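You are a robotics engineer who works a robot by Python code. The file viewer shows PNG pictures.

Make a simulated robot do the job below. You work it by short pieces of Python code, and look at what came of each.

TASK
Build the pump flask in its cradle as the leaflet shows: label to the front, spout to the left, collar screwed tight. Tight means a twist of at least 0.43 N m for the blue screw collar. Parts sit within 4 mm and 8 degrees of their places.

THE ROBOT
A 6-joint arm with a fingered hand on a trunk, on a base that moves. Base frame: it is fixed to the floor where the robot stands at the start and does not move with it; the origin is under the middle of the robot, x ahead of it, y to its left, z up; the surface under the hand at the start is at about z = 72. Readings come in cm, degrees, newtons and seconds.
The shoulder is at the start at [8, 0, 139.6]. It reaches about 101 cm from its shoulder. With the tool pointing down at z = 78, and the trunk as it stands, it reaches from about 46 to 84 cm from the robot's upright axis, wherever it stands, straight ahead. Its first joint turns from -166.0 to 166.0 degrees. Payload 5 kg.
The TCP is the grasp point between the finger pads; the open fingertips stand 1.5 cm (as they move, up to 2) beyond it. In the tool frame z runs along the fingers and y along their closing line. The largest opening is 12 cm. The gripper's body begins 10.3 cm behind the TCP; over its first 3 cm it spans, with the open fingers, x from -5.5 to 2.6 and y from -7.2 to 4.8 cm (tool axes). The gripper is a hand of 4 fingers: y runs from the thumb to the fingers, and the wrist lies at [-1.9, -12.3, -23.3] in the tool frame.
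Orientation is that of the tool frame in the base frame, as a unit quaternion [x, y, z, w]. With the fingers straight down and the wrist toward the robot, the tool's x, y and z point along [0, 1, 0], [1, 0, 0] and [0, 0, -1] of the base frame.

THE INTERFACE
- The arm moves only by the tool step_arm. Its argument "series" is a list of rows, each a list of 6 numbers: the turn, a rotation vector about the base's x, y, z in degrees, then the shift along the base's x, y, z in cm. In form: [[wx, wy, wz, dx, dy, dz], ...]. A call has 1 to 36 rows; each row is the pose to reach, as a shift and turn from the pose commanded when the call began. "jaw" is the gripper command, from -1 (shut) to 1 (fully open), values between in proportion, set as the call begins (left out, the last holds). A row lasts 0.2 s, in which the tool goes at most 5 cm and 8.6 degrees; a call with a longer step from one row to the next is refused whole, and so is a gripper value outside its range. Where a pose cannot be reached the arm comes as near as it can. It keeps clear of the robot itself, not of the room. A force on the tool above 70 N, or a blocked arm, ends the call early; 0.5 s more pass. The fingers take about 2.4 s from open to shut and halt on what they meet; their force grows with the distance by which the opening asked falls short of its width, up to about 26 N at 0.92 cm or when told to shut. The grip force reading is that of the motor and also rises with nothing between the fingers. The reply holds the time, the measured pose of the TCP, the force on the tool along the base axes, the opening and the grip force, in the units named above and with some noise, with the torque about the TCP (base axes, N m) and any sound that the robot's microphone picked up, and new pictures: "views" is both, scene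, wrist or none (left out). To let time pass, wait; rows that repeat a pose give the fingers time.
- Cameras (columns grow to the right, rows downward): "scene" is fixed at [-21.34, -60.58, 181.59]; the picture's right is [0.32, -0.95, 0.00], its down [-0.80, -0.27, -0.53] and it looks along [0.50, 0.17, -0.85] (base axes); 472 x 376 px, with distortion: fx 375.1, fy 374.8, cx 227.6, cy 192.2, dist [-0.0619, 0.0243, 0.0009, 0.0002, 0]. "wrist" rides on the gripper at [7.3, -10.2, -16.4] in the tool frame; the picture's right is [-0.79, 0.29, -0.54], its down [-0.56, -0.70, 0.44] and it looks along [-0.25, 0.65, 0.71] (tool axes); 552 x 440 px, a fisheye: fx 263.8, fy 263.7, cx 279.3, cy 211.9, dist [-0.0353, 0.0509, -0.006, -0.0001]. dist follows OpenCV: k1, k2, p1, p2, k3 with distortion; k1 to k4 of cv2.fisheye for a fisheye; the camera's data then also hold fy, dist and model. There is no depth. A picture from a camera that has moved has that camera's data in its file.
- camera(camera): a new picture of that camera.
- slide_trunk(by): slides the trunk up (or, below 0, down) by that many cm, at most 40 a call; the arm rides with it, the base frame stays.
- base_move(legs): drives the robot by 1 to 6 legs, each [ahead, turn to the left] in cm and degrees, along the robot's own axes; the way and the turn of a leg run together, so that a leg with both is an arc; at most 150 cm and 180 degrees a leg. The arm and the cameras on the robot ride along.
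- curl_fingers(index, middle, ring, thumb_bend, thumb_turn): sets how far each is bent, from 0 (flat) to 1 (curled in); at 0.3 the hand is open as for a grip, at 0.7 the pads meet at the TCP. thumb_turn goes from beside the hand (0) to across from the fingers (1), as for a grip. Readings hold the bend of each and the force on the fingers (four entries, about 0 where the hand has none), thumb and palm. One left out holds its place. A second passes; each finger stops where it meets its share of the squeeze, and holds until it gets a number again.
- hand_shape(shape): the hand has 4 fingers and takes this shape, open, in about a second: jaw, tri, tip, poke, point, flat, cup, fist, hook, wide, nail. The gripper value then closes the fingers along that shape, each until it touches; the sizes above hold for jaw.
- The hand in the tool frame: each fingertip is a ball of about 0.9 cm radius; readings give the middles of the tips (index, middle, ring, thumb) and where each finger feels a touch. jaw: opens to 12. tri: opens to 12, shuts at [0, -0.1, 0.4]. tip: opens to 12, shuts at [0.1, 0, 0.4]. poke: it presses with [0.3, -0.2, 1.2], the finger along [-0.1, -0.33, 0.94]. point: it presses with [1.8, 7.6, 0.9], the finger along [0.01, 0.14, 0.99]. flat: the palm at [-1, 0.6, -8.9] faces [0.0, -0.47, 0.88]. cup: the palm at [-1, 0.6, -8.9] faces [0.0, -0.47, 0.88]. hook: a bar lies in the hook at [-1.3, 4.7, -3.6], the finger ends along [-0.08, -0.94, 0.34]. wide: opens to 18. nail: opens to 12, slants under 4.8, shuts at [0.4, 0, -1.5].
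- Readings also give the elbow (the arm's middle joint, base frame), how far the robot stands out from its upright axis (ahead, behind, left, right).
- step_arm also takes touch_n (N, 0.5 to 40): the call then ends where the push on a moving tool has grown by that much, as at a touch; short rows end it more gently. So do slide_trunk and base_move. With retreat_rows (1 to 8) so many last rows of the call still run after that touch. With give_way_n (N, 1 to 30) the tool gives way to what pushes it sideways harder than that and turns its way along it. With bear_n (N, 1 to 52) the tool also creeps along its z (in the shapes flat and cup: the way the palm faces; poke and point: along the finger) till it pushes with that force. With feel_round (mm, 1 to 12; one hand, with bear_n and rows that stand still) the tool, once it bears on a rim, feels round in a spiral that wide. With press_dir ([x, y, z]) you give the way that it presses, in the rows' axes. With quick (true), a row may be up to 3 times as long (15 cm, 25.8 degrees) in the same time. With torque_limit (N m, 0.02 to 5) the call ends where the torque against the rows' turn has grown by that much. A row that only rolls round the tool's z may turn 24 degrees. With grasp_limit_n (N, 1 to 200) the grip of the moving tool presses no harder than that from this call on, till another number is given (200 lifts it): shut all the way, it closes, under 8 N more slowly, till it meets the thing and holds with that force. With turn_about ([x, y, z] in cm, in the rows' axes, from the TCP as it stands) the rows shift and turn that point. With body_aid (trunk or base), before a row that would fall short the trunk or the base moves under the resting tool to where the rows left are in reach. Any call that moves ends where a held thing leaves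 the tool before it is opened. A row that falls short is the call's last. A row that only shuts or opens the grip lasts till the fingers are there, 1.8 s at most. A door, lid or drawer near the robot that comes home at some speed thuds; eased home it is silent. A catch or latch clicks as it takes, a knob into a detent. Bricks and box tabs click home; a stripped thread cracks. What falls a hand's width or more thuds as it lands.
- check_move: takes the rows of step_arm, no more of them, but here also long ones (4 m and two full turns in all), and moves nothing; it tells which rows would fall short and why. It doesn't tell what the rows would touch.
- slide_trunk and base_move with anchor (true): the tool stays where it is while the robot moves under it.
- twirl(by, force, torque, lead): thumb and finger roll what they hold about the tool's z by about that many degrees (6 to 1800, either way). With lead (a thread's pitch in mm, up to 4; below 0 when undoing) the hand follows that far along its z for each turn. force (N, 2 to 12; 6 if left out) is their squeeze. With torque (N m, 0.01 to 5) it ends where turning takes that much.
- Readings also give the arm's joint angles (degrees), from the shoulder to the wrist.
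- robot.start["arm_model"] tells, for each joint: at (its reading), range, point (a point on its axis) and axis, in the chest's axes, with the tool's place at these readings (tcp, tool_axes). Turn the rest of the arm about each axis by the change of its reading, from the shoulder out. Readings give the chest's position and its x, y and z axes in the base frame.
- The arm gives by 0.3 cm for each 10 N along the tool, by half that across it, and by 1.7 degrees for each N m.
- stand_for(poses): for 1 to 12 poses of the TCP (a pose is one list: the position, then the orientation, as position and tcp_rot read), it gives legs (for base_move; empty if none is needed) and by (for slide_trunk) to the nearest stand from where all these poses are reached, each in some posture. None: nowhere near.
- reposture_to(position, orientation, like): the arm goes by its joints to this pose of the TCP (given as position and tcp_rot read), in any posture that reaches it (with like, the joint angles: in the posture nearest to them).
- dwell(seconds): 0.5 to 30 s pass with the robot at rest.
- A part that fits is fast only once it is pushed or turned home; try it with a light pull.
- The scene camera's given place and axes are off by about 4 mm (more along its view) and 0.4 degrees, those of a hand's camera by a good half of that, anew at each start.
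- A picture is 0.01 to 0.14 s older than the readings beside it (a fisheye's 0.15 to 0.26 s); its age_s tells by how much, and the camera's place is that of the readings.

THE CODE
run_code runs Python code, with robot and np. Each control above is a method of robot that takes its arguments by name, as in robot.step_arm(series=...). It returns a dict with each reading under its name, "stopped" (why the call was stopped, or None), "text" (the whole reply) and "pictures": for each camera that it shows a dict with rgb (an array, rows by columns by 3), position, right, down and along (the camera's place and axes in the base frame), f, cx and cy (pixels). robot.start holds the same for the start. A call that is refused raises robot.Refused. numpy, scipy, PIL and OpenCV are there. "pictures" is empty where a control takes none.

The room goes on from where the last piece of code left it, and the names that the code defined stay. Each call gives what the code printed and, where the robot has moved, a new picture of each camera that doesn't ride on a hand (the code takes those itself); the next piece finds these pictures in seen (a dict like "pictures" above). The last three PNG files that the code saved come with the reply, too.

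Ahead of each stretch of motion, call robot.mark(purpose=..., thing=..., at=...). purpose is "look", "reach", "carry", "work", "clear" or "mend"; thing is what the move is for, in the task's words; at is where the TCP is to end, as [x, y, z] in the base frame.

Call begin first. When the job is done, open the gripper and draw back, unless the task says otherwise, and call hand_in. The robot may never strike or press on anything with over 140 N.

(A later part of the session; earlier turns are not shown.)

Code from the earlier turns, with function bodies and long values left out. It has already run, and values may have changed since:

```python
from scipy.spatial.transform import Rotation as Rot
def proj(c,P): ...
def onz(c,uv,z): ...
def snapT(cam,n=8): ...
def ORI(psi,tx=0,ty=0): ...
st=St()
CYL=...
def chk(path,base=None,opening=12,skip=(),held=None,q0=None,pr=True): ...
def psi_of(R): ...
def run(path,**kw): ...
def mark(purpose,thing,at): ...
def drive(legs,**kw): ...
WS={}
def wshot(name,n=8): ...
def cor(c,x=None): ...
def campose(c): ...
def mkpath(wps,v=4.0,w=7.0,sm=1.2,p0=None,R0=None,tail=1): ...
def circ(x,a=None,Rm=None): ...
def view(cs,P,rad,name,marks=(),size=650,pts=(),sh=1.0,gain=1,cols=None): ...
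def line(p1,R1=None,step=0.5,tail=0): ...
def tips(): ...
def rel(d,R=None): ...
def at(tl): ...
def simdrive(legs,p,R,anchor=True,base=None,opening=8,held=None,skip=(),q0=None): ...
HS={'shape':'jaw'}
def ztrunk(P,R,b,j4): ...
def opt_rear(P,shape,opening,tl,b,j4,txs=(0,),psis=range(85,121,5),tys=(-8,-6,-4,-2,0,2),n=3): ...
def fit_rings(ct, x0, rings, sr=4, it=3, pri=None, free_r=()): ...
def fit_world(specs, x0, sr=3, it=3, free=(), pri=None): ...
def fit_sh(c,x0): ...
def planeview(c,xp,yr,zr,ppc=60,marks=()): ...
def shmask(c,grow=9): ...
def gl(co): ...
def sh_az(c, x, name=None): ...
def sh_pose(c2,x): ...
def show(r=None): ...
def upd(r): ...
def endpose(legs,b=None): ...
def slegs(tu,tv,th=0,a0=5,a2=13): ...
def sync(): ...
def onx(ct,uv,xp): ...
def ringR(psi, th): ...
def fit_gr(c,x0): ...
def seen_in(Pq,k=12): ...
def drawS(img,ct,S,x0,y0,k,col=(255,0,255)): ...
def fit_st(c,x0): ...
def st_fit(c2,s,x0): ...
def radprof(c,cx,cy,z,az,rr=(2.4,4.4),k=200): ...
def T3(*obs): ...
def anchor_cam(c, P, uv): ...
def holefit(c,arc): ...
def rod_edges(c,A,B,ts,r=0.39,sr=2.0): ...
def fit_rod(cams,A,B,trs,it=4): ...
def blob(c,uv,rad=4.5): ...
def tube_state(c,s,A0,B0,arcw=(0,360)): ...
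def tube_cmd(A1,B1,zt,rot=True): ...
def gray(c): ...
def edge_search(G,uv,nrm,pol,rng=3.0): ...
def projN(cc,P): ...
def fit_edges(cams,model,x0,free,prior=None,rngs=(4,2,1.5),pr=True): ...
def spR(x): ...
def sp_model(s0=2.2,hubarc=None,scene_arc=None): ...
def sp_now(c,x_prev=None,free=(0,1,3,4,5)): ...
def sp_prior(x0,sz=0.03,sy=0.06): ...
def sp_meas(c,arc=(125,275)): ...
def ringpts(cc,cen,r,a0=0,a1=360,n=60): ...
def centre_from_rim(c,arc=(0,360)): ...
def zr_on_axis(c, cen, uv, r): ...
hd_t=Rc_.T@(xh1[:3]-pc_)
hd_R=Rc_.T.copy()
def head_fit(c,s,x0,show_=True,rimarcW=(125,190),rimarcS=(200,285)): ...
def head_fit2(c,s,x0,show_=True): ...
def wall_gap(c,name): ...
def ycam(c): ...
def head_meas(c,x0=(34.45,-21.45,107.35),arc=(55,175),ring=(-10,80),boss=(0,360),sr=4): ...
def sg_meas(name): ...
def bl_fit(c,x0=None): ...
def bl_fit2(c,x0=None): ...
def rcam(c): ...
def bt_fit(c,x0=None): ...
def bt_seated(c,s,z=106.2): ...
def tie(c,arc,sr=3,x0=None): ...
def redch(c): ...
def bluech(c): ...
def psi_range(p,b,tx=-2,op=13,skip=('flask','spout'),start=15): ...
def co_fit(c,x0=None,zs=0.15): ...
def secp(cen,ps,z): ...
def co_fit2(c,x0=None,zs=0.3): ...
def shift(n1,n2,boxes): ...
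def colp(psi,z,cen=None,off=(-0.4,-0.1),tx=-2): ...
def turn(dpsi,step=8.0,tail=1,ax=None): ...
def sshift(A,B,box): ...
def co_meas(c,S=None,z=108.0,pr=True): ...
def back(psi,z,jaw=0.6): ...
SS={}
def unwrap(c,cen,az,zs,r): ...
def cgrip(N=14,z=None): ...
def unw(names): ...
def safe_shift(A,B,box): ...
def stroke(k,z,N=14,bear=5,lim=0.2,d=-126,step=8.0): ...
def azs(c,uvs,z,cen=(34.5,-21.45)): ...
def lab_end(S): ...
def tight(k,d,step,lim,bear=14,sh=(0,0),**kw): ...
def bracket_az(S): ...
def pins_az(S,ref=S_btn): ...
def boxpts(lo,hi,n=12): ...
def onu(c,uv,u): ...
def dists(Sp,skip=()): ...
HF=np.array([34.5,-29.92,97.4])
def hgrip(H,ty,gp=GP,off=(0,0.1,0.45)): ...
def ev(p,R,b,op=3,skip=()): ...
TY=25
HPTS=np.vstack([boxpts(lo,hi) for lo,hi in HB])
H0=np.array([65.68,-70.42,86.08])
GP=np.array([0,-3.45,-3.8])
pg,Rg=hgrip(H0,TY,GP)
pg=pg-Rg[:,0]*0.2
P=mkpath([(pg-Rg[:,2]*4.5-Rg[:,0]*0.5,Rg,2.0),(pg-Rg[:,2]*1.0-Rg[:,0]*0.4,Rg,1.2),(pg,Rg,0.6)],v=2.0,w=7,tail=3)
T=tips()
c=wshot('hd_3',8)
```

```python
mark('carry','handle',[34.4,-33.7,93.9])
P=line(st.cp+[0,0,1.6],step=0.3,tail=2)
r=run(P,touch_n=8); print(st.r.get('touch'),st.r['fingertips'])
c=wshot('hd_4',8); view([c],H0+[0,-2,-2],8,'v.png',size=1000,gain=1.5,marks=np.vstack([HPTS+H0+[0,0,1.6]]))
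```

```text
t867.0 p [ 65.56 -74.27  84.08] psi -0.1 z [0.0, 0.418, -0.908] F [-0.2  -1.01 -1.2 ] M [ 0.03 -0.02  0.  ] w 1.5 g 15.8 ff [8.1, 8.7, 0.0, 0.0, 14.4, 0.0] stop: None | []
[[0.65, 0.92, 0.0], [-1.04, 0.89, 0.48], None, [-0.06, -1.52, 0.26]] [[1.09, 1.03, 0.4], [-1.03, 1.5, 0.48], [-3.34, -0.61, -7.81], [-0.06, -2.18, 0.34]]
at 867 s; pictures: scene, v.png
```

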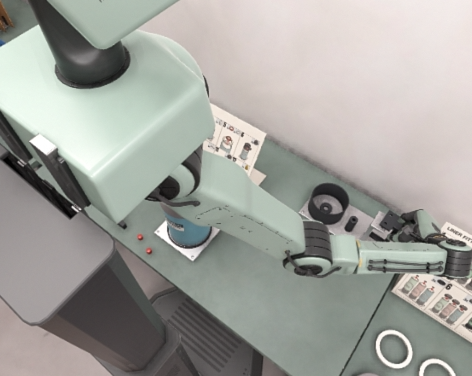

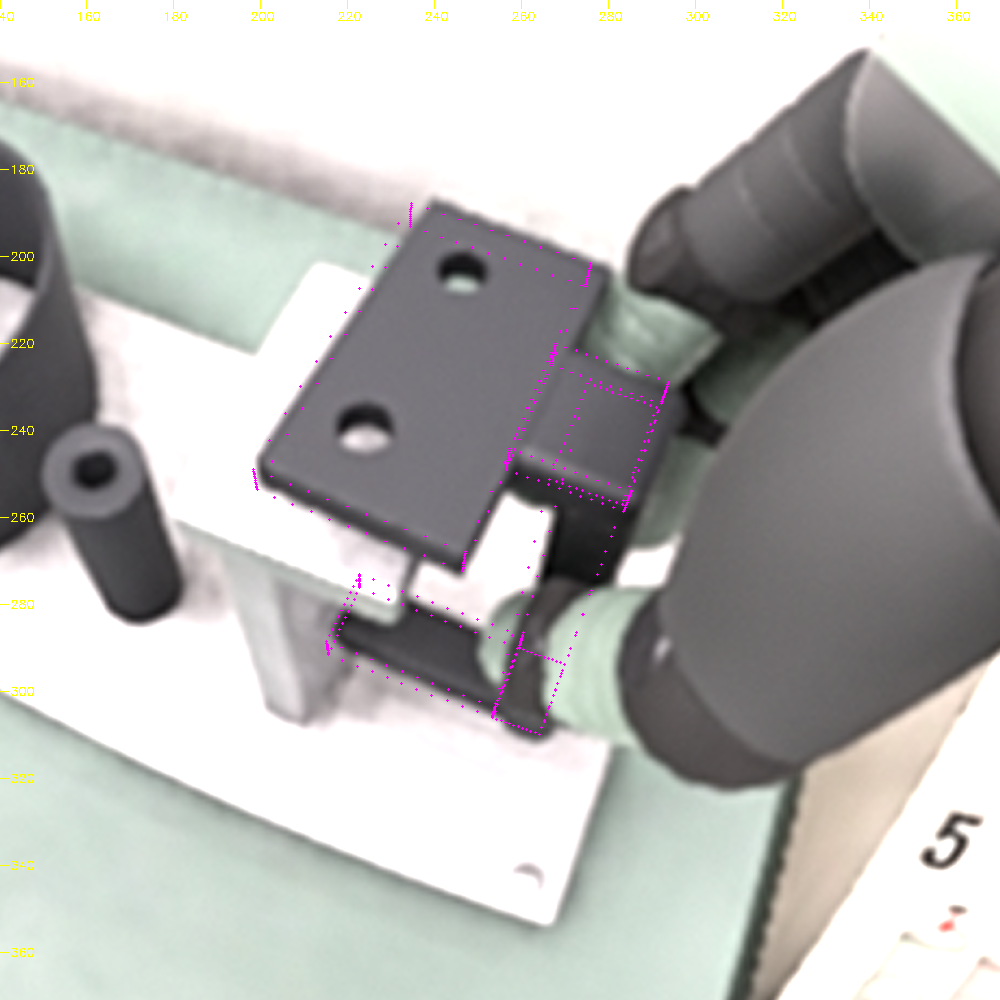

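```python
held=np.array([np.r_[st.R.T@(H0+[0,0,1.6]+np.array(d)-st.p),r_] for d,r_ in[((0,0,-0.3),1.3),((2.2,0,-0.3),1.3),((-2.2,0,-0.3),1.3),((0,-3.4,-7),1.2),((0,-3.4,-11.5),1.2),((0,0.6,-11.5),1.1),((0,-1.5,-11.5),1.1)]])
P=mkpath([(st.cp+[0,-4.4,5.5],st.cR,1.6),(st.cp+[-3,-4.6,12.0],st.cR,2.2)],v=2.2,w=7,tail=1)
o=chk(P,opening=2,skip=('handle',),held=held)
b,q,p_,R_=simdrive([[-32,0]],P[-1][0],P[-1][1],anchor=False,opening=2,held=held,skip=('handle',),q0=o['q'])
print([p.round(1).tolist() for p,R in P])
if not o['bad'] and o['worst'][0][1][0]>2:
    r=run(P); c=wshot('hd_5',6)
    view([c],st.p+[0,2,2],12,'v.png',size=800,gain=1.5)
```

```text
rows 13 bad [] col 7.2 maxdq 3.5 qend [  58.   38.    0.   67.   44. -100.  -40.] 
   [(('held', 'table'), (3.3, 0)), (('hand', 'leaf2'), (4.1, 3)), (('held', 'leaf2'), (6.5, 5)), (('held', 'holder'), (9.8, 0)), (('hand', 'table'), (10.5, 0))]
end [-21.7 -37.1  -0.5 141. ] tcp [ 30.6 -78.6  96.2] psi 0 bad 0 col 7.2 legs 7.0 mj 0 q [  58.   38.    0.   67.   44. -100.  -40.] [(('held', 'leaf2'), 11.6), (('hand', 'leaf2'), 12.7), (('held', 'table'), 15.1), (('hand', 'wall'), 15.9)]
[[65.6, -74.4, 84.4], [65.6, -74.7, 84.8], [65.6, -75.4, 85.6], [65.6, -76.2, 86.7], [65.6, -77.1, 87.8], [65.4, -77.9, 89.1], [65.0, -78.4, 90.6], [64.3, -78.7, 92.3], [63.6, -78.8, 94.0], [63.0, -78.8, 95.3], [62.7, -78.8, 95.9], [62.6, -78.8, 96.2], [62.6, -78.8, 96.2]]
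t869.9 p [ 62.66 -78.74  95.96] psi -0.1 z [0.0, 0.418, -0.908] F [ 0.38  0.12 -0.6 ] M [0.03 0.01 0.  ] w 1.5 g 16.0 ff [8.0, 9.3, 0.1, 0.0, 15.3, 0.0] stop: None | []
at 870 s; pictures: scene, v.png
```

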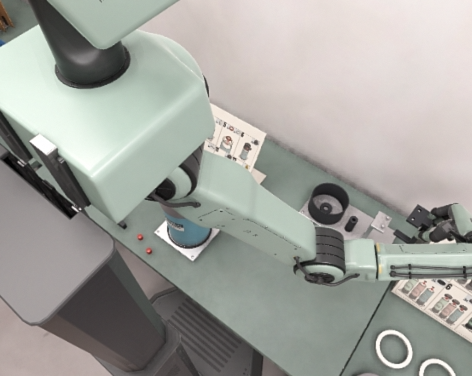

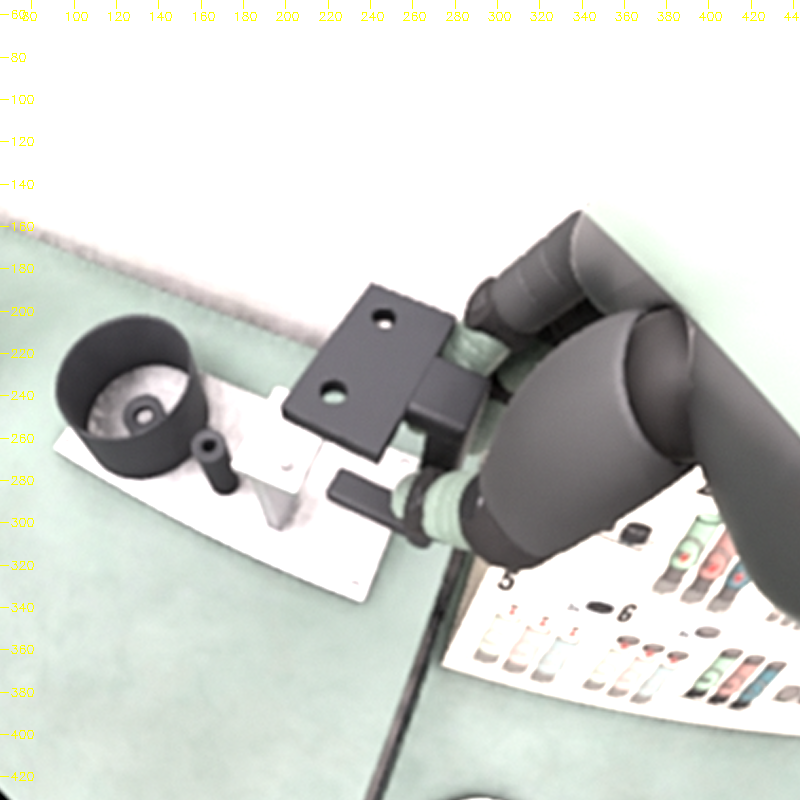

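```python
HS['shape']='tip'
for bu in(-22,-25,-28):
    b=np.array([bu,-37,-0.5,141.]); HS['shape']='tri'
    print(bu,'handle',ev(*hgrip(HF,TY,GP),b,3,('bracket',)),'|',ev(*hgrip(HF+[0,-6,3],TY,GP),b,3,('bracket',)))
    HS['shape']='tip'
    for ps in(-40,-20,0,20):
        print('   psi',ps,ev(np.array([22,-11,73.2]),ORI(ps,0,20),b),'|',ev(np.array([20,-16.6,73.2]),ORI(ps,0,20),b),'|',ev(np.array([34.5,-30,100]),ORI(ps,0,20),b,3,('bracket',)))
HS['shape']='tri'
```

```text
-22 handle [12, 3, 118, 28, -86, 2] a16(flask) h3.6(flask) c6 j29 | [21, 7, 118, 32, -93, -2] a22(flask) h9.5(flask) c6 j22
   psi -40 [-53, -6, 93, -40, -73, 106] a18(flask) h3.9(flask) c5 j42 | [-49, -14, 100, -39, -70, 104] a19(flask) h4.1(flask) c2 j45 | [-13, 3, 130, -18, -96, 51] a12(flask) h-0.5(flask) c6 j17
   psi -20 [-45, -11, 97, -31, -57, 82] a16(flask) h3.5(flask) c3 j50 | [-40, -18, 103, -28, -53, 76] a18(flask) h2.9(flask) c-1 j44 | [-4, 4, 130, 1, -92, 31] a14(flask) h0.3(flask) c6 j17
   psi 0 [-35, -12, 99, -9, -46, 45] a13(flask) h1.7(flask) c2 j48 | [-27, -19, 104, -2, -44, 34] a16(flask) h2.5(flask) c-2 j43 | [4, 7, 126, 19, -95, 10] a16(flask) h1.0(flask) c7 j20
   psi 20 [-25, -10, 97, 18, -48, 4] a10(flask) h1.0(flask) c4 j50 | [-16, -15, 101, 24, -51, -7] a14(flask) h0.8(flask) c0 j46 | [8, 12, 118, 33, -101, -7] a17(flask) h0.2(flask) c7 j14
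-25 handle [11, 6, 113, 27, -84, 3] a16(flask) h3.6(flask) c6 j31 | [19, 10, 113, 31, -91, -1] a22(flask) h9.5(flask) c7 j24
   psi -40 [-49, -3, 90, -39, -71, 103] a18(flask) h3.9(flask) c6 j44 | [-45, -11, 97, -38, -68, 100] a19(flask) h4.1(flask) c3 j47 | [-12, 7, 125, -18, -94, 51] a12(flask) h-0.5(flask) c7 j21
   psi -20 [-42, -8, 95, -29, -55, 78] a16(flask) h3.5(flask) c4 j52 | [-35, -15, 101, -25, -52, 71] a18(flask) h2.9(flask) c0 j46 | [-4, 7, 125, 1, -91, 30] a14(flask) h0.3(flask) c7 j22
   psi 0 [-32, -9, 96, -6, -46, 41] a14(flask) h1.7(flask) c4 j51 | [-24, -15, 101, 1, -45, 30] a17(flask) h2.5(flask) c0 j46 | [3, 11, 121, 18, -93, 10] a16(flask) h1.0(flask) c7 j22
   psi 20 [-23, -6, 93, 19, -49, 2] a10(flask) h1.0(flask) c6 j54 | [-14, -11, 98, 25, -52, -9] a14(flask) h0.8(flask) c3 j49 | [8, 16, 113, 32, -99, -8] a17(flask) h0.2(flask) c7 j16
-28 handle [10, 10, 108, 27, -83, 3] a16(flask) h3.6(flask) c7 j32 | [18, 14, 108, 31, -90, -1] a22(flask) h9.5(flask) c7 j25
   psi -40 [-46, 0, 87, -38, -69, 101] a18(flask) h3.9(flask) c6 j46 | [-41, -8, 95, -37, -66, 97] a19(flask) h4.1(flask) c4 j49 | [-11, 11, 121, -17, -93, 51] a12(flask) h-0.5(flask) c7 j22
   psi -20 [-38, -5, 92, -27, -54, 74] a16(flask) h3.5(flask) c6 j55 | [-32, -11, 98, -23, -51, 67] a18(flask) h2.9(flask) c3 j49 | [-3, 11, 120, 1, -90, 30] a14(flask) h0.3(flask) c7 j25
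   psi 0 [-29, -5, 92, -4, -46, 37] a14(flask) h1.7(flask) c6 j55 | [-22, -11, 98, 3, -45, 26] a17(flask) h2.5(flask) c3 j49 | [3, 14, 116, 18, -92, 10] a16(flask) h1.0(flask) c7 j23
   psi 20 [-21, -2, 89, 21, -50, -1] a10(flask) h1.0(flask) c6 j58 | [-13, -7, 94, 26, -53, -10] a14(flask) h0.8(flask) c6 j53 | [7, 19, 107, 32, -97, -8] a17(flask) h0.2(flask) c7 j18
at 870 s; pictures: none, as the robot has not moved
```

```python
simdrive([[-37,0]],st.p,st.R,anchor=False,opening=2,held=held,skip=('handle',))
drive([[-37,0]])
CYL['handle']=[65.7,-69.5,4,86]
c=wshot('hd_6',8); S=snapT('scene',12); SS[51]=S
view([c],st.p+[0,2,1],8,'v.png',size=1000,gain=1.5)
```

```text
end [-26.7 -37.1  -0.5 141. ] tcp [ 25.7 -78.4  96. ] psi 0 bad 0 col 7.2 legs 7.0 mj 0 q [ 58.  38.   0.  68.  44. -99. -40.] [(('held', 'leaf2'), 11.5), (('hand', 'leaf2'), 12.6), (('held', 'table'), 14.9), (('hand', 'wall'), 15.8)]
t872.9 p [ 25.29 -78.37  96.17] psi -0.2 z [0.003, 0.419, -0.908] F [0.64 0.63 0.1 ] M [-0.01 -0.03  0.  ] w 1.49 g 16.0 ff [8.0, 10.0, 0.0, 0.1, 15.7, 0.0] stop: None | []
base [-26.98 -36.85  -1.   141.02]
at 873 s; pictures: scene, v.png
```

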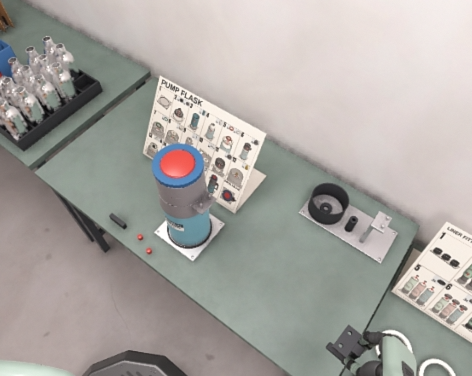

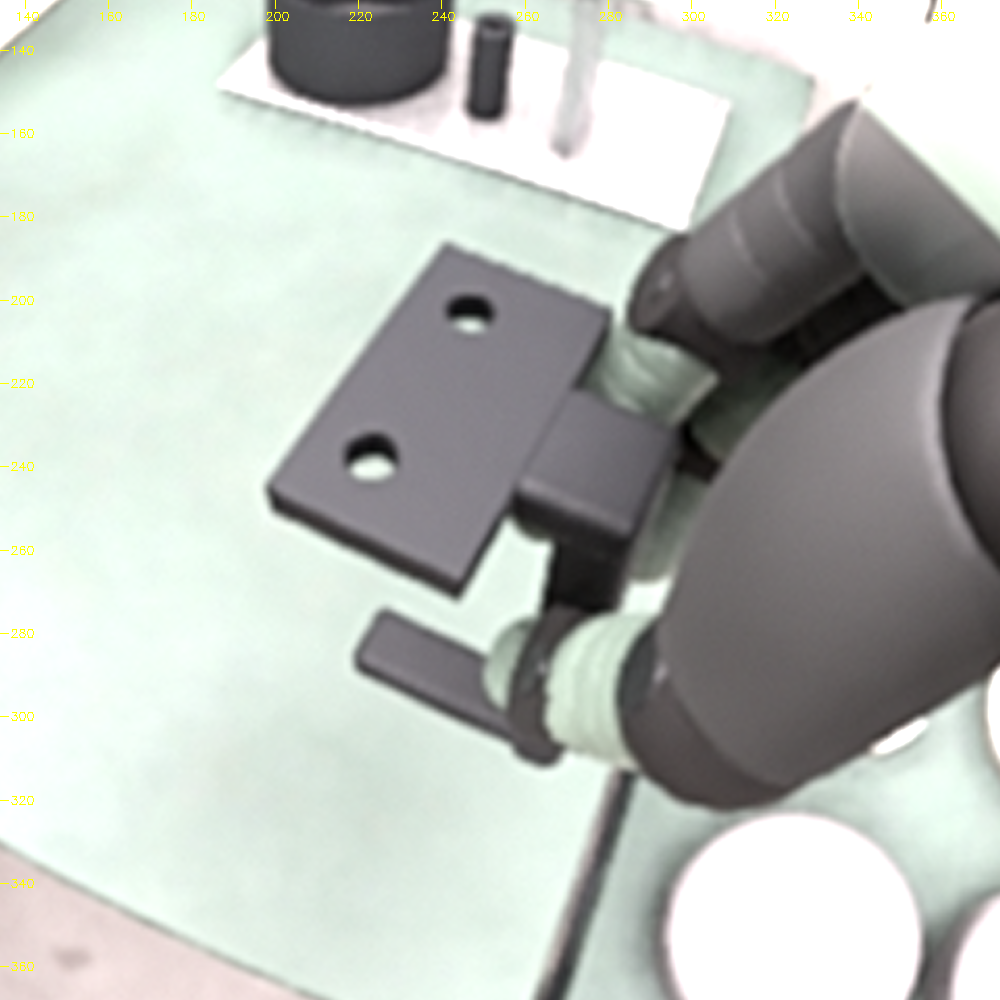

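```python
def seg(p,q,n=10): return np.linspace(np.array(p,float),np.array(q,float),n)
def hd_edges(d,which='all'):
    a_,b_,w,t,hr,lz,lw,le=d   # left, right, halfwidth, thick, hole r, lower arm top z, its halfwidth, its end
    E={}
    E['L']=(seg((-2.7,a_,0),(2.7,a_,0),16),(0,1,0),1)
    E['F']=(seg((w,-1.9,0),(w,0.9,0),10),(1,0,0),1)
    E['Nb']=(seg((-w,-1.9,-t),(-w,0.9,-t),10),(-1,0,0),1)
    E['Nt']=(seg((-w,-1.9,0),(-w,0.9,0),10),(-1,0,0),-1)
    E['R']=(seg((-2.8,-b_,-t),(-1.9,-b_,-t),5),(0,-1,0),1)
    E['lf']=(seg((lw,-0.6,lz),(lw,1.1,lz),7),(1,0,0),1)
    E['ln']=(seg((-lw,-1.0,lz-0.6),(-lw,1.1,lz-0.6),7),(-1,0,0),1)
    E['le']=(seg((-0.6,le,lz),(0.6,le,lz),5),(0,1,0),1)
    for nm,u0 in(('hN',-1.7),('hF',1.7)):
        an=np.radians(np.arange(-50,51,12.5)); O=np.c_[np.cos(an),np.sin(an),0*an]; E[nm+'f']=(O*hr+[u0,0,0],O,1)      # far rim: dark wall -> plate
        an=np.radians(np.arange(140,221,10)); O=np.c_[np.cos(an),np.sin(an),0*an]; E[nm+'n']=(O*hr+[u0,0,0],O,-1)
    return E if which=='all' else {k:E[k] for k in which}
def hd_model(pose,d,which):
    Rm=Rot.from_rotvec(np.radians(pose[3:6])).as_matrix()
    return [(P@Rm.T+pose[:3],np.asarray(o,float)@Rm.T,pol) for P,o,pol in hd_edges(d,which).values()]
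HD=np.array([1.2,2.17,3.0,0.6,0.47,-11.2,0.95,1.45])
W2=['L','F','Nb','Nt','R','lf','ln','le']; W6=list(hd_edges(HD).keys())
c2=cor(WS['hd_2']); c6=cor(WS['hd_6']); c0=cor(WS['hd_0']); c1=cor(WS['hd_1'])
pc,Rc=campose(c6); pc4,Rc4=campose(cor(WS['hd_4']))
h6=pc+Rc@Rc4.T@(H0+[0.15,-0.25,1.6]-pc4)
x0=np.r_[H0,0,0,0, h6,0,0,-5, HD, 0,0,0, 0,0,0]
def M(x):
    d=x[12:20]; p=x[:6]
    return [hd_model(p,d,W2),hd_model(x[6:12],d,W6),hd_model(p+np.r_[x[20:23],0,0,0],d,['L','F','Nb','lf','ln']),hd_model(p+np.r_[x[23:26],0,0,0],d,['L','F','Nb','R'])]
pri=lambda x:np.r_[x[20:26]/0.15,(x[14]-3.0)/0.03,(x[2]-86.08)/0.15,x[4]/0.5,(x[17]+11.2)/0.3]*0.3
x,Q=fit_edges([c2,c6,c0,c1],M,x0,list(range(26)),prior=pri,rngs=(5,3,2,1.5))
HD=x[12:20].copy(); print('stand',x[:6].round(2),'held',x[6:12].round(2),'dims',HD.round(2))
view([WS['hd_2'],WS['hd_6']][:1],H0+[0,-1,-3],7,'v.png',size=800,gain=1.5,marks=np.vstack([e[0] for e in M(x)[0]]))
view([WS['hd_6']],h6+[0,-1,-3],7,'v2.png',size=800,gain=1.5,marks=np.vstack([e[0] for e in M(x)[1]]))
```

```text
[65.419, -70.48, 86.374, 0.592, 0.117, 0.076, 25.262, -74.719, 99.947, -1.134, -0.217, -5.186, 1.194, 2.193, 3.016, 0.628, 0.418, -11.294, 0.869, 1.577, 0.114, 0.001, -0.005, 0.11, 0.043, -0.089] [(16, 0.04, 0.08), (10, -0.08, 0.11), (10, -0.09, 0.14), (10, 0.02, 0.07), (5, 0.13, 0.09), (7, -0.04, 0.08), (7, -0.05, 0.13), (5, 0.01, 0.1), (16, -0.03, 0.05), (10, -0.17, 0.11), (10, 0.02, 0.1), (10, 0.11, 0.07), (5, -0.1, 0.07), (7, 0.05, 0.06), (7, 0.05, 0.09), (5, -0.01, 0.05), (9, 0.07, 0.19), (8, -0.03, 0.31), (9, 0.13, 0.1), (6, -0.21, 0.12), (16, 0.0, 0.08), (10, 0.1, 0.21), (10, 0.08, 0.25), (7, -0.02, 0.07), (7, -0.02, 0.05), (16, -0.01, 0.04), (10, 0.03, 0.04), (8, 0.04, 0.04), (3, -0.05, 0.07)]
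stand [ 65.42 -70.48  86.37   0.59   0.12   0.08] held [ 25.26 -74.72  99.95  -1.13  -0.22  -5.19] dims [  1.19   2.19   3.02   0.63   0.42 -11.29   0.87   1.58]
at 873 s; pictures: v.png, v2.png
```

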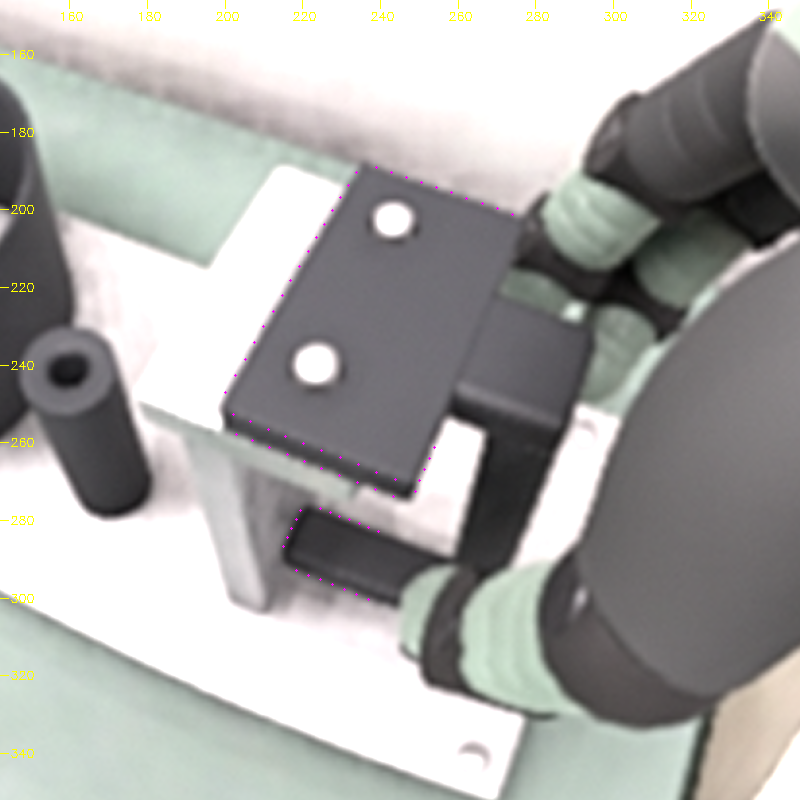

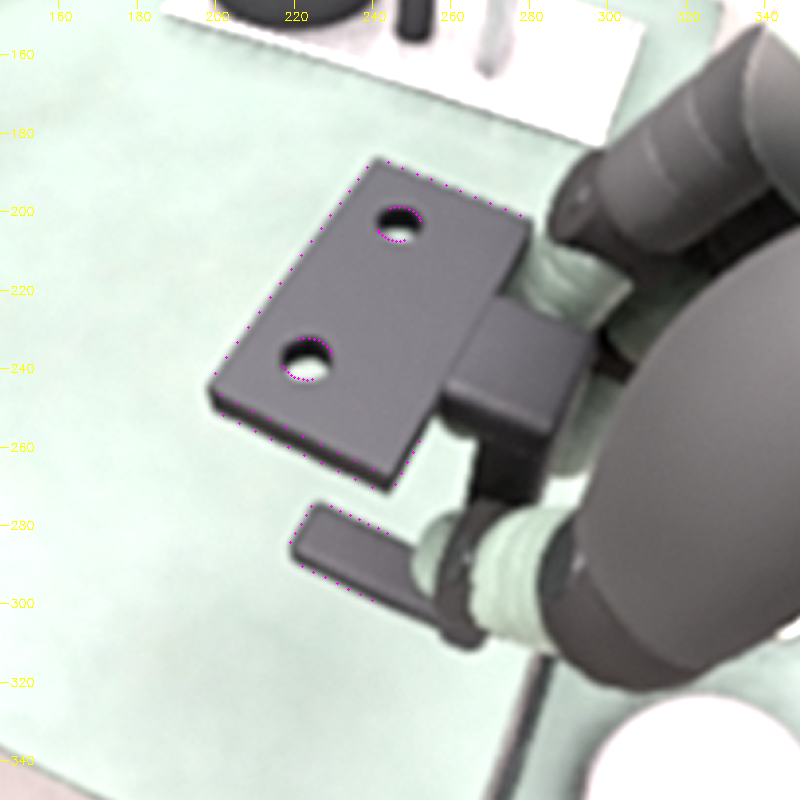

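```python
def hd_fit(c,x0=None,which=None,pr=True):
    cc=cor(c); pc,Rc=campose(cc)
    if x0 is None: x0=np.r_[pc+Rc@hd_t,np.degrees(Rot.from_matrix(Rc@hd_R).as_rotvec())]
    wh=W6 if which is None else which
    x,Q=fit_edges([cc],lambda x:[hd_model(x,HD,wh)],x0,list(range(6)),rngs=(3,2,1.5),pr=pr)
    return x
hd_t=Rc.T@(x[6:9]-pc); hd_R=Rc.T@Rot.from_rotvec(np.radians(x[9:12])).as_matrix(); print(hd_t)
def hd_pose(H,rv):
    R=Rot.from_rotvec(np.radians(rv)).as_matrix()@hd_R.T; return np.array(H)-R@hd_t,R
HF=np.array([34.42,-29.9,97.36])
pp,Rp=hd_pose(HF+[0,-4.3,2.9],[0,0,-0.7]); print(pp,psi_of(Rp))
held=np.array([np.r_[hd_t+hd_R@np.array(d),r_] for d,r_ in[((0,0,-0.3),1.3),((2.2,0,-0.3),1.3),((-2.2,0,-0.3),1.3),((0,-3.4,-7),1.2),((0,-3.4,-11.5),1.2),((0,0.6,-11.5),1.1),((0,-1.5,-11.5),1.1)]])
sync()
P=mkpath([(pp+[-0.5,-6,0.2],Rp,3.6),(pp,Rp,1.5)],v=3.6,w=6,tail=3)
o=chk(P,opening=2,held=held)
if not o['bad']:
    r=run(P); c=wshot('hd_7',10); SS[52]=snapT('scene',16)
    view([SS[52],c],HF+[0,-2,0],9,'v.png',size=900,gain=1.4)
```

```text
[ 4.89  0.19 -1.85]
[ 34.49 -37.81  96.47] 4.478015252108587
rows 21 bad [] col 7.0 maxdq 5.1 qend [ 17.  14.   0. 108.  33. -91.  -4.] 
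   [(('held', 'bracket'), (-0.9, 17)), (('hand', 'bracket'), (2.4, 20)), (('held', 'flask'), (4.4, 17)), (('hand', 'flask'), (7.5, 17)), (('held', 'table'), (15.3, 1))]
t877.2 p [ 34.54 -37.71  96.32] psi 4.4 z [-0.041, 0.436, -0.899] F [-0.88  0.77 -0.5 ] M [ 0.01 -0.02 -0.02] w 1.44 g 16.0 ff [8.1, 10.4, 0.0, 0.1, 16.2, 0.0] stop: None | []
at 877 s; pictures: scene, v.png
```

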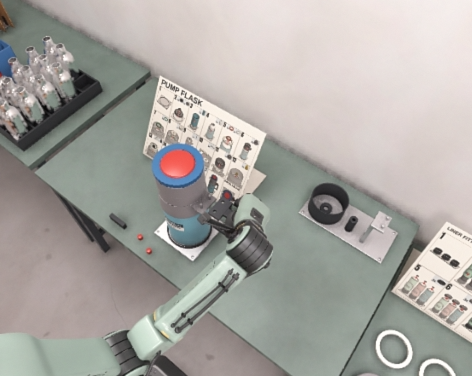

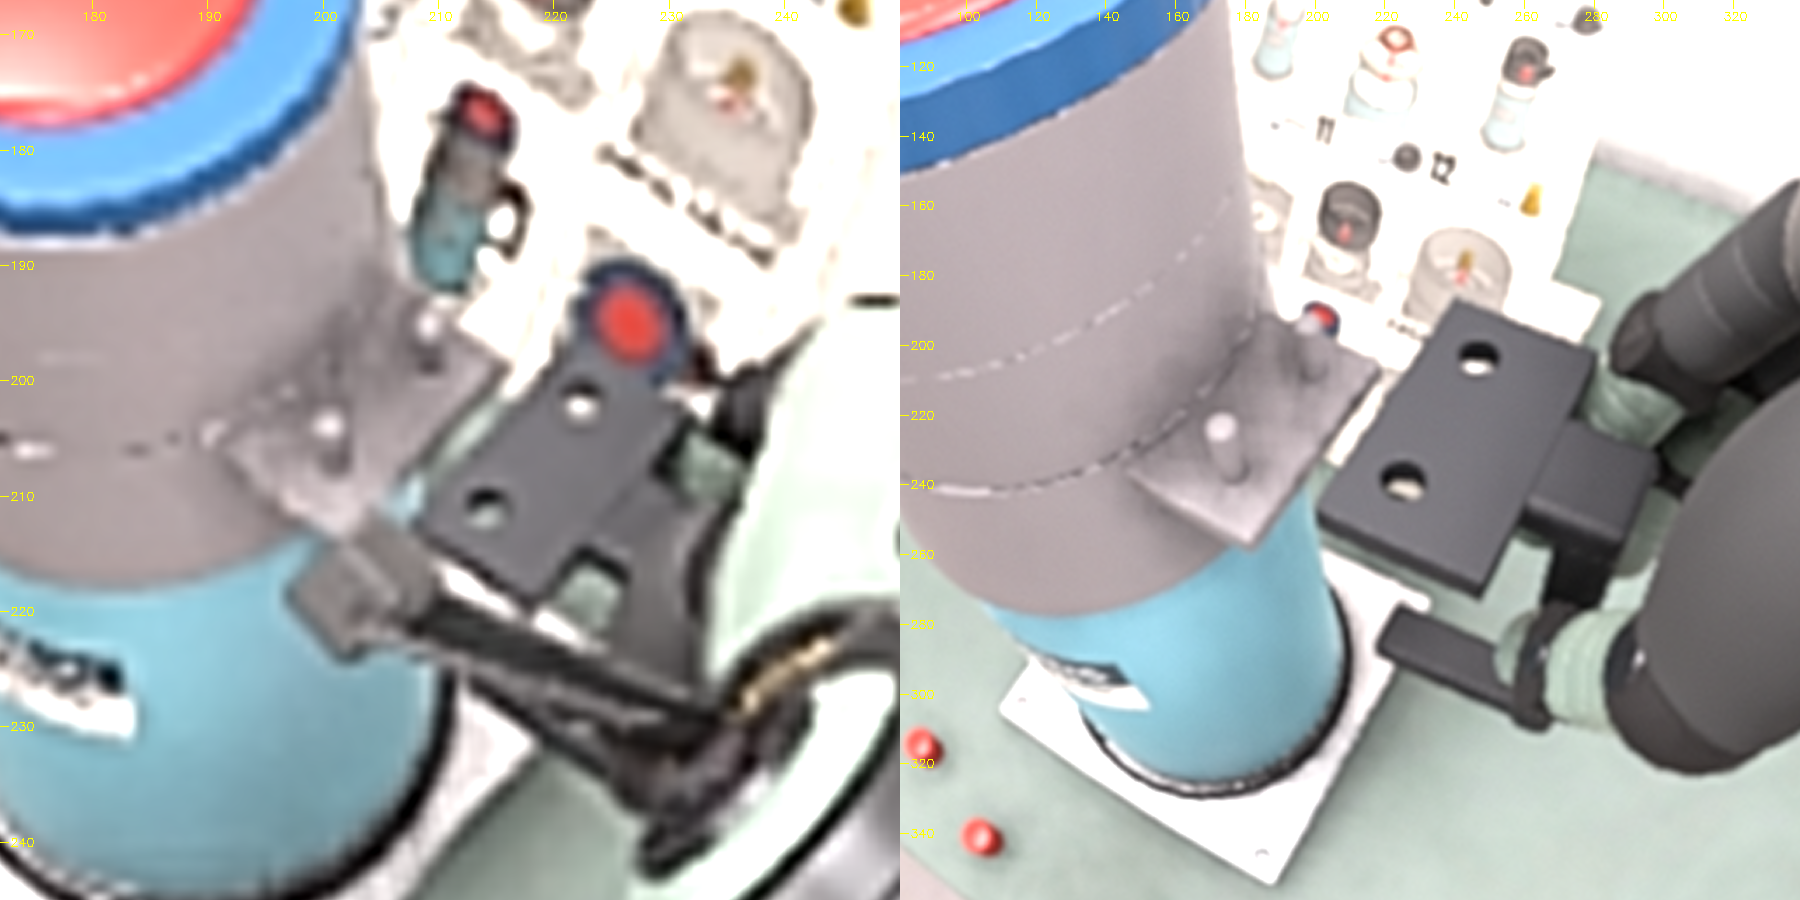

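```python
c=WS['hd_7']; S=SS[52]
xh=hd_fit(c); 
Rm=Rot.from_rotvec(np.radians(xh[3:])).as_matrix()
mk=np.vstack([circ(np.r_[xh[:3]+Rm@[s*1.7,0,0],0.43],np.arange(0,360,20),Rm) for s in(-1,1)]+[e[0] for e in hd_model(xh,HD,['L','F','Nb','Nt','R'])])
view([S],HF+[0,-2,1.5],5,'v.png',size=1000,gain=1.4,marks=mk)
view([c],HF+[0,0.3,0.3],3.6,'v2.png',size=1100,gain=1.4)
```

```text
[34.306, -34.259, 100.326, 1.279, 0.395, 1.425] [(16, -0.08, 0.33), (10, -0.09, 0.18), (10, -0.12, 0.09), (10, 0.03, 0.06), (5, -0.21, 0.1), (7, -0.01, 0.07), (7, 0.04, 0.13), (5, -0.0, 0.07), (9, 0.11, 0.1), (8, 1.46, 0.22), (9, -0.01, 0.09), (8, -0.4, 0.16)]
at 877 s; pictures: v.png, v2.png
```

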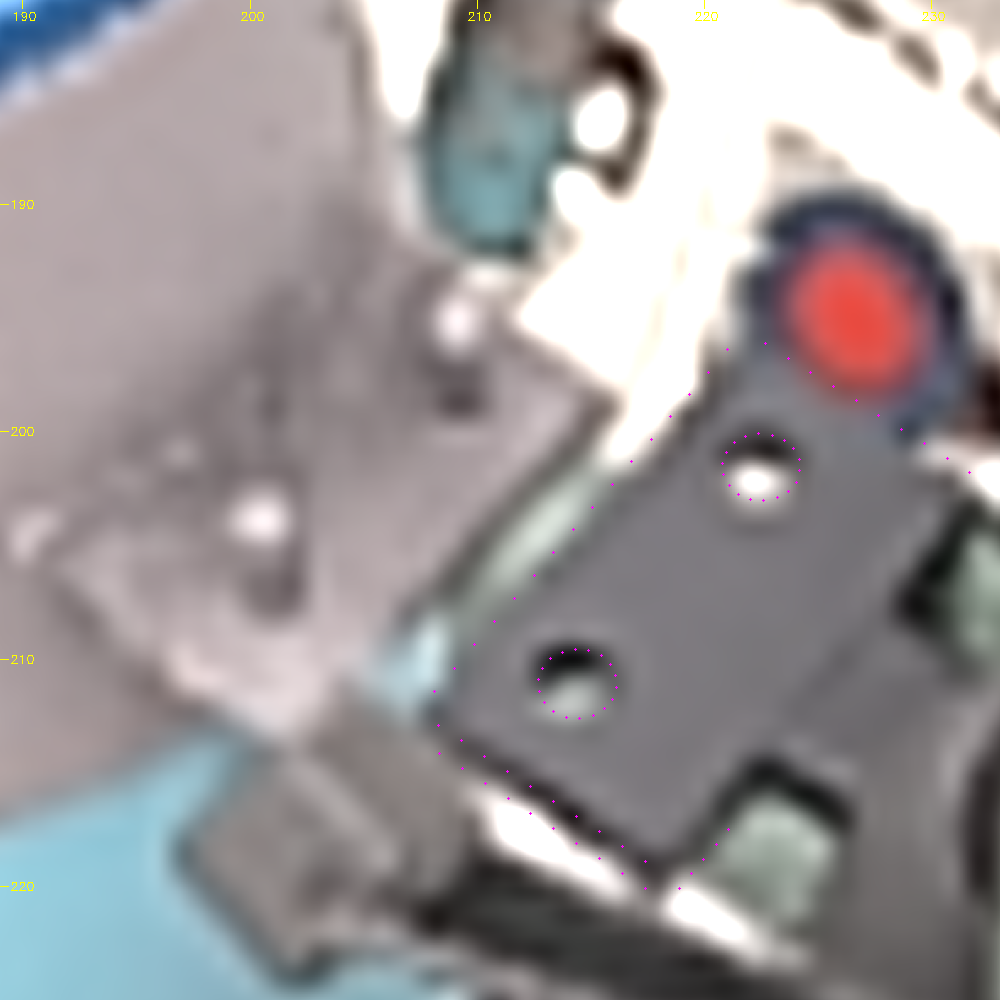

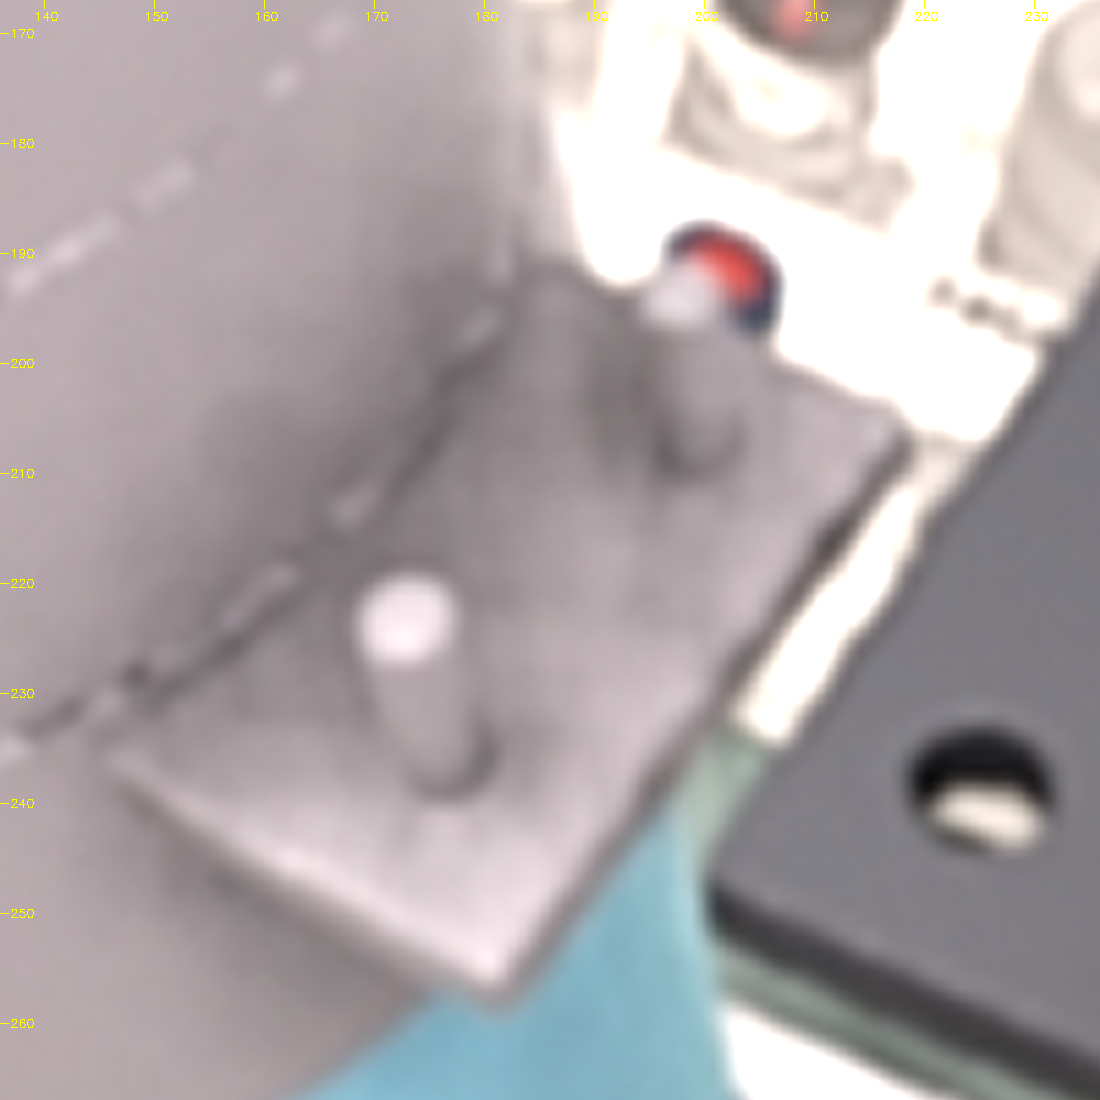

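```python
W7=[k for k in W6 if k not in('hNn','hFn')]
xh=hd_fit(c,which=W7); Rm=Rot.from_rotvec(np.radians(xh[3:])).as_matrix()
def blob(c,uv,rad=6,ch=None):
    G=gray(c); y,x_=np.mgrid[:G.shape[0],:G.shape[1]]; uv=np.array(uv,float)
    for _ in range(4):
        d=np.hypot(x_-uv[0],y-uv[1]); m=d<rad; bg=np.median(G[(d>rad-1.2)&(d<rad+0.5)]); pk=G[d<1.5].mean(); w=np.clip((G-bg)/(pk-bg)-0.3,0,0.5)*m; uv=np.array([(w*x_).sum(),(w*y).sum()])/w.sum()
    return uv
pn=blob(c,(172.9,223.3),6); print(pn); sn=blob(S,(200.3,203.9),2.8); sf=blob(S,(209.1,195.2),2.2); print(sn,sf)
PN=T3((c,pn),(S,sn)); PF=T3((c,(197.9,193.9)),(S,sf))
for z in(98.7,98.85,99.0):
    a1,a2=onz(cor(c),pn,z),onz(cor(c),np.array((197.9,193.9)),z); print(z,a1.round(2),a2.round(2),np.linalg.norm(a2-a1).round(3),np.degrees(np.arctan2(*(a2-a1)[[1,0]])).round(2))
for uv in[(181,257.3),(219,206)]: print(onz(cor(c),np.array(uv),96.73))
for s in(-1,1): print('hole',(xh[:3]+Rm@[s*1.7,0,0]).round(2),'bottom',(xh[:3]+Rm@[s*1.7,0,-0.63]).round(2),proj(cor(S),xh[:3]+Rm@[s*1.7,0,0]).round(2))
mk=np.vstack([circ(np.r_[xh[:3]+Rm@[s*1.7,0,0],0.43],np.arange(0,360,20),Rm) for s in(-1,1)]+[e[0] for e in hd_model(xh,HD,W2)]+[circ(np.r_[P_,0.34],np.arange(0,360,20)) for P_ in(PN,PF)])
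view([c],HF+[0,-2.5,1.5],6,'v2.png',size=1100,gain=1.4,marks=mk)
```

```text
[34.291, -34.267, 100.347, 1.288, 0.358, 1.43] [(16, -0.06, 0.33), (10, -0.03, 0.18), (10, -0.05, 0.09), (10, 0.11, 0.06), (5, -0.14, 0.1), (7, 0.01, 0.07), (7, 0.04, 0.13), (5, -0.01, 0.07), (9, 0.09, 0.1), (9, 0.04, 0.09)]
[173.  223.8]
[200.76 203.97] [210.62 194.12]
[ 32.72 -29.72  98.9 ] [0.21, 0.06]
[ 36.9  -29.37  98.01] [1.92, 0.64]
98.7 [ 32.81 -29.59  98.7 ] [ 36.3  -29.63  98.7 ] 3.494 -0.72
98.85 [ 32.73 -29.68  98.85] [ 36.19 -29.72  98.85] 3.461 -0.72
99.0 [ 32.65 -29.77  99.  ] [ 36.08 -29.81  99.  ] 3.428 -0.72
[ 31.49 -30.84  96.73]
[ 37.44 -30.94  96.73]
hole [ 32.59 -34.31 100.36] bottom [ 32.59 -34.3   99.73] [214.38 211.08]
hole [ 35.99 -34.22 100.34] bottom [ 35.99 -34.21  99.71] [222.47 201.54]
at 877 s; pictures: v2.png
```

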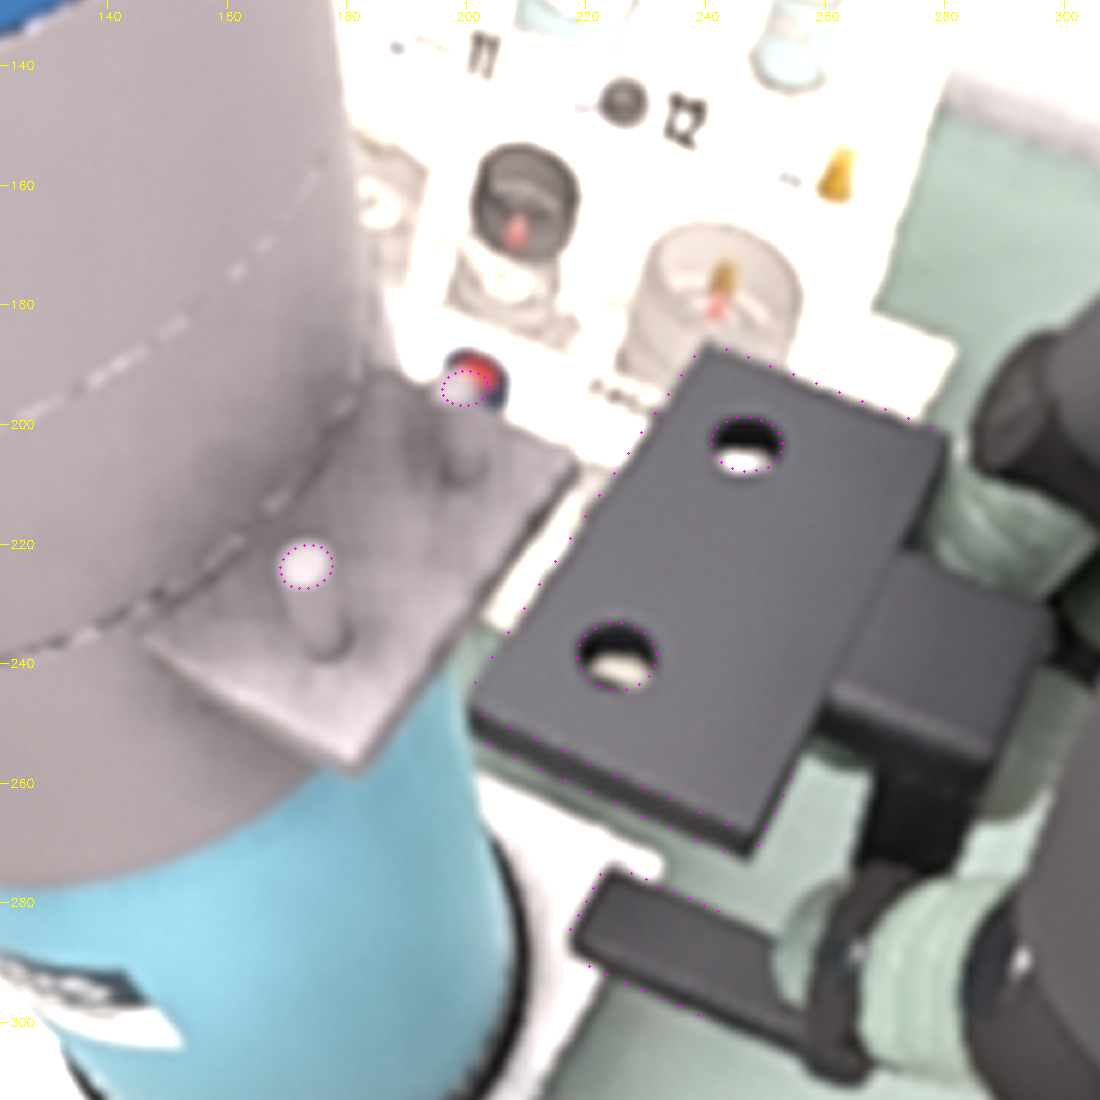

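```python
PN=T3((c,(172.9,223.4)),(S,(200.3,203.9))); PF=T3((c,(197.9,193.9)),(S,(209.1,195.2)))
PM=np.array([34.43,-29.74,98.9]); YW=-0.7
def hd_move(xh,H,rv):
    Rh=Rot.from_rotvec(np.radians(xh[3:6])).as_matrix(); Rt=Rot.from_rotvec(np.radians(rv)).as_matrix(); dR=Rt@Rh.T
    pc,Rc=campose(cor(cur)); pn_=np.array(H)+dR@(pc-xh[:3])
    return st.cp+(pn_-pc),dR@st.cR
cur=c
p1,R1=hd_move(xh,PM+[0,0,0.63+0.4],[0.2,0,YW]); print(p1-st.cp)
P=mkpath([(p1+[0,-1.5,0.25],R1,0.9),(p1,R1,0.5)],v=0.9,w=2,tail=3)
r=run(P,touch_n=2.5)
c=wshot('hd_8',10); S=SS[53]=snapT('scene',16)
xh=hd_fit(c,x0=np.r_[PM+[0,0,1.03],0.2,0,YW],which=W7)
view([S,c],HF+[0,-0.5,1.5],5,'v.png',size=900,gain=1.4)
```

```text
[ 32.78 -29.56  98.73] [0.5, 0.15]
[ 35.97 -29.89  99.14] [0.14, 0.04]
[ 0.03  4.45 -0.35]
t880.3 p [ 34.48 -33.37  96.11] psi 2.5 z [-0.026, 0.418, -0.908] F [ 0.51  0.69 -0.3 ] M [-0.03  0.02  0.01] w 1.41 g 15.9 ff [8.6, 9.8, 0.0, 0.0, 15.2, 0.0] stop: None | []
[34.328, -29.709, 99.884, 0.24, -0.059, -1.481] [(6, 0.16, 0.07), (10, -0.06, 0.1), (8, -0.21, 0.19), (10, 0.16, 0.09), (5, 0.0, 0.02), (4, 0.33, 0.28), (7, 0.11, 0.09), (3, -0.21, 0.4), (9, 0.12, 0.17), (9, 0.0, 0.15)]
at 880 s; pictures: scene, v.png
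```

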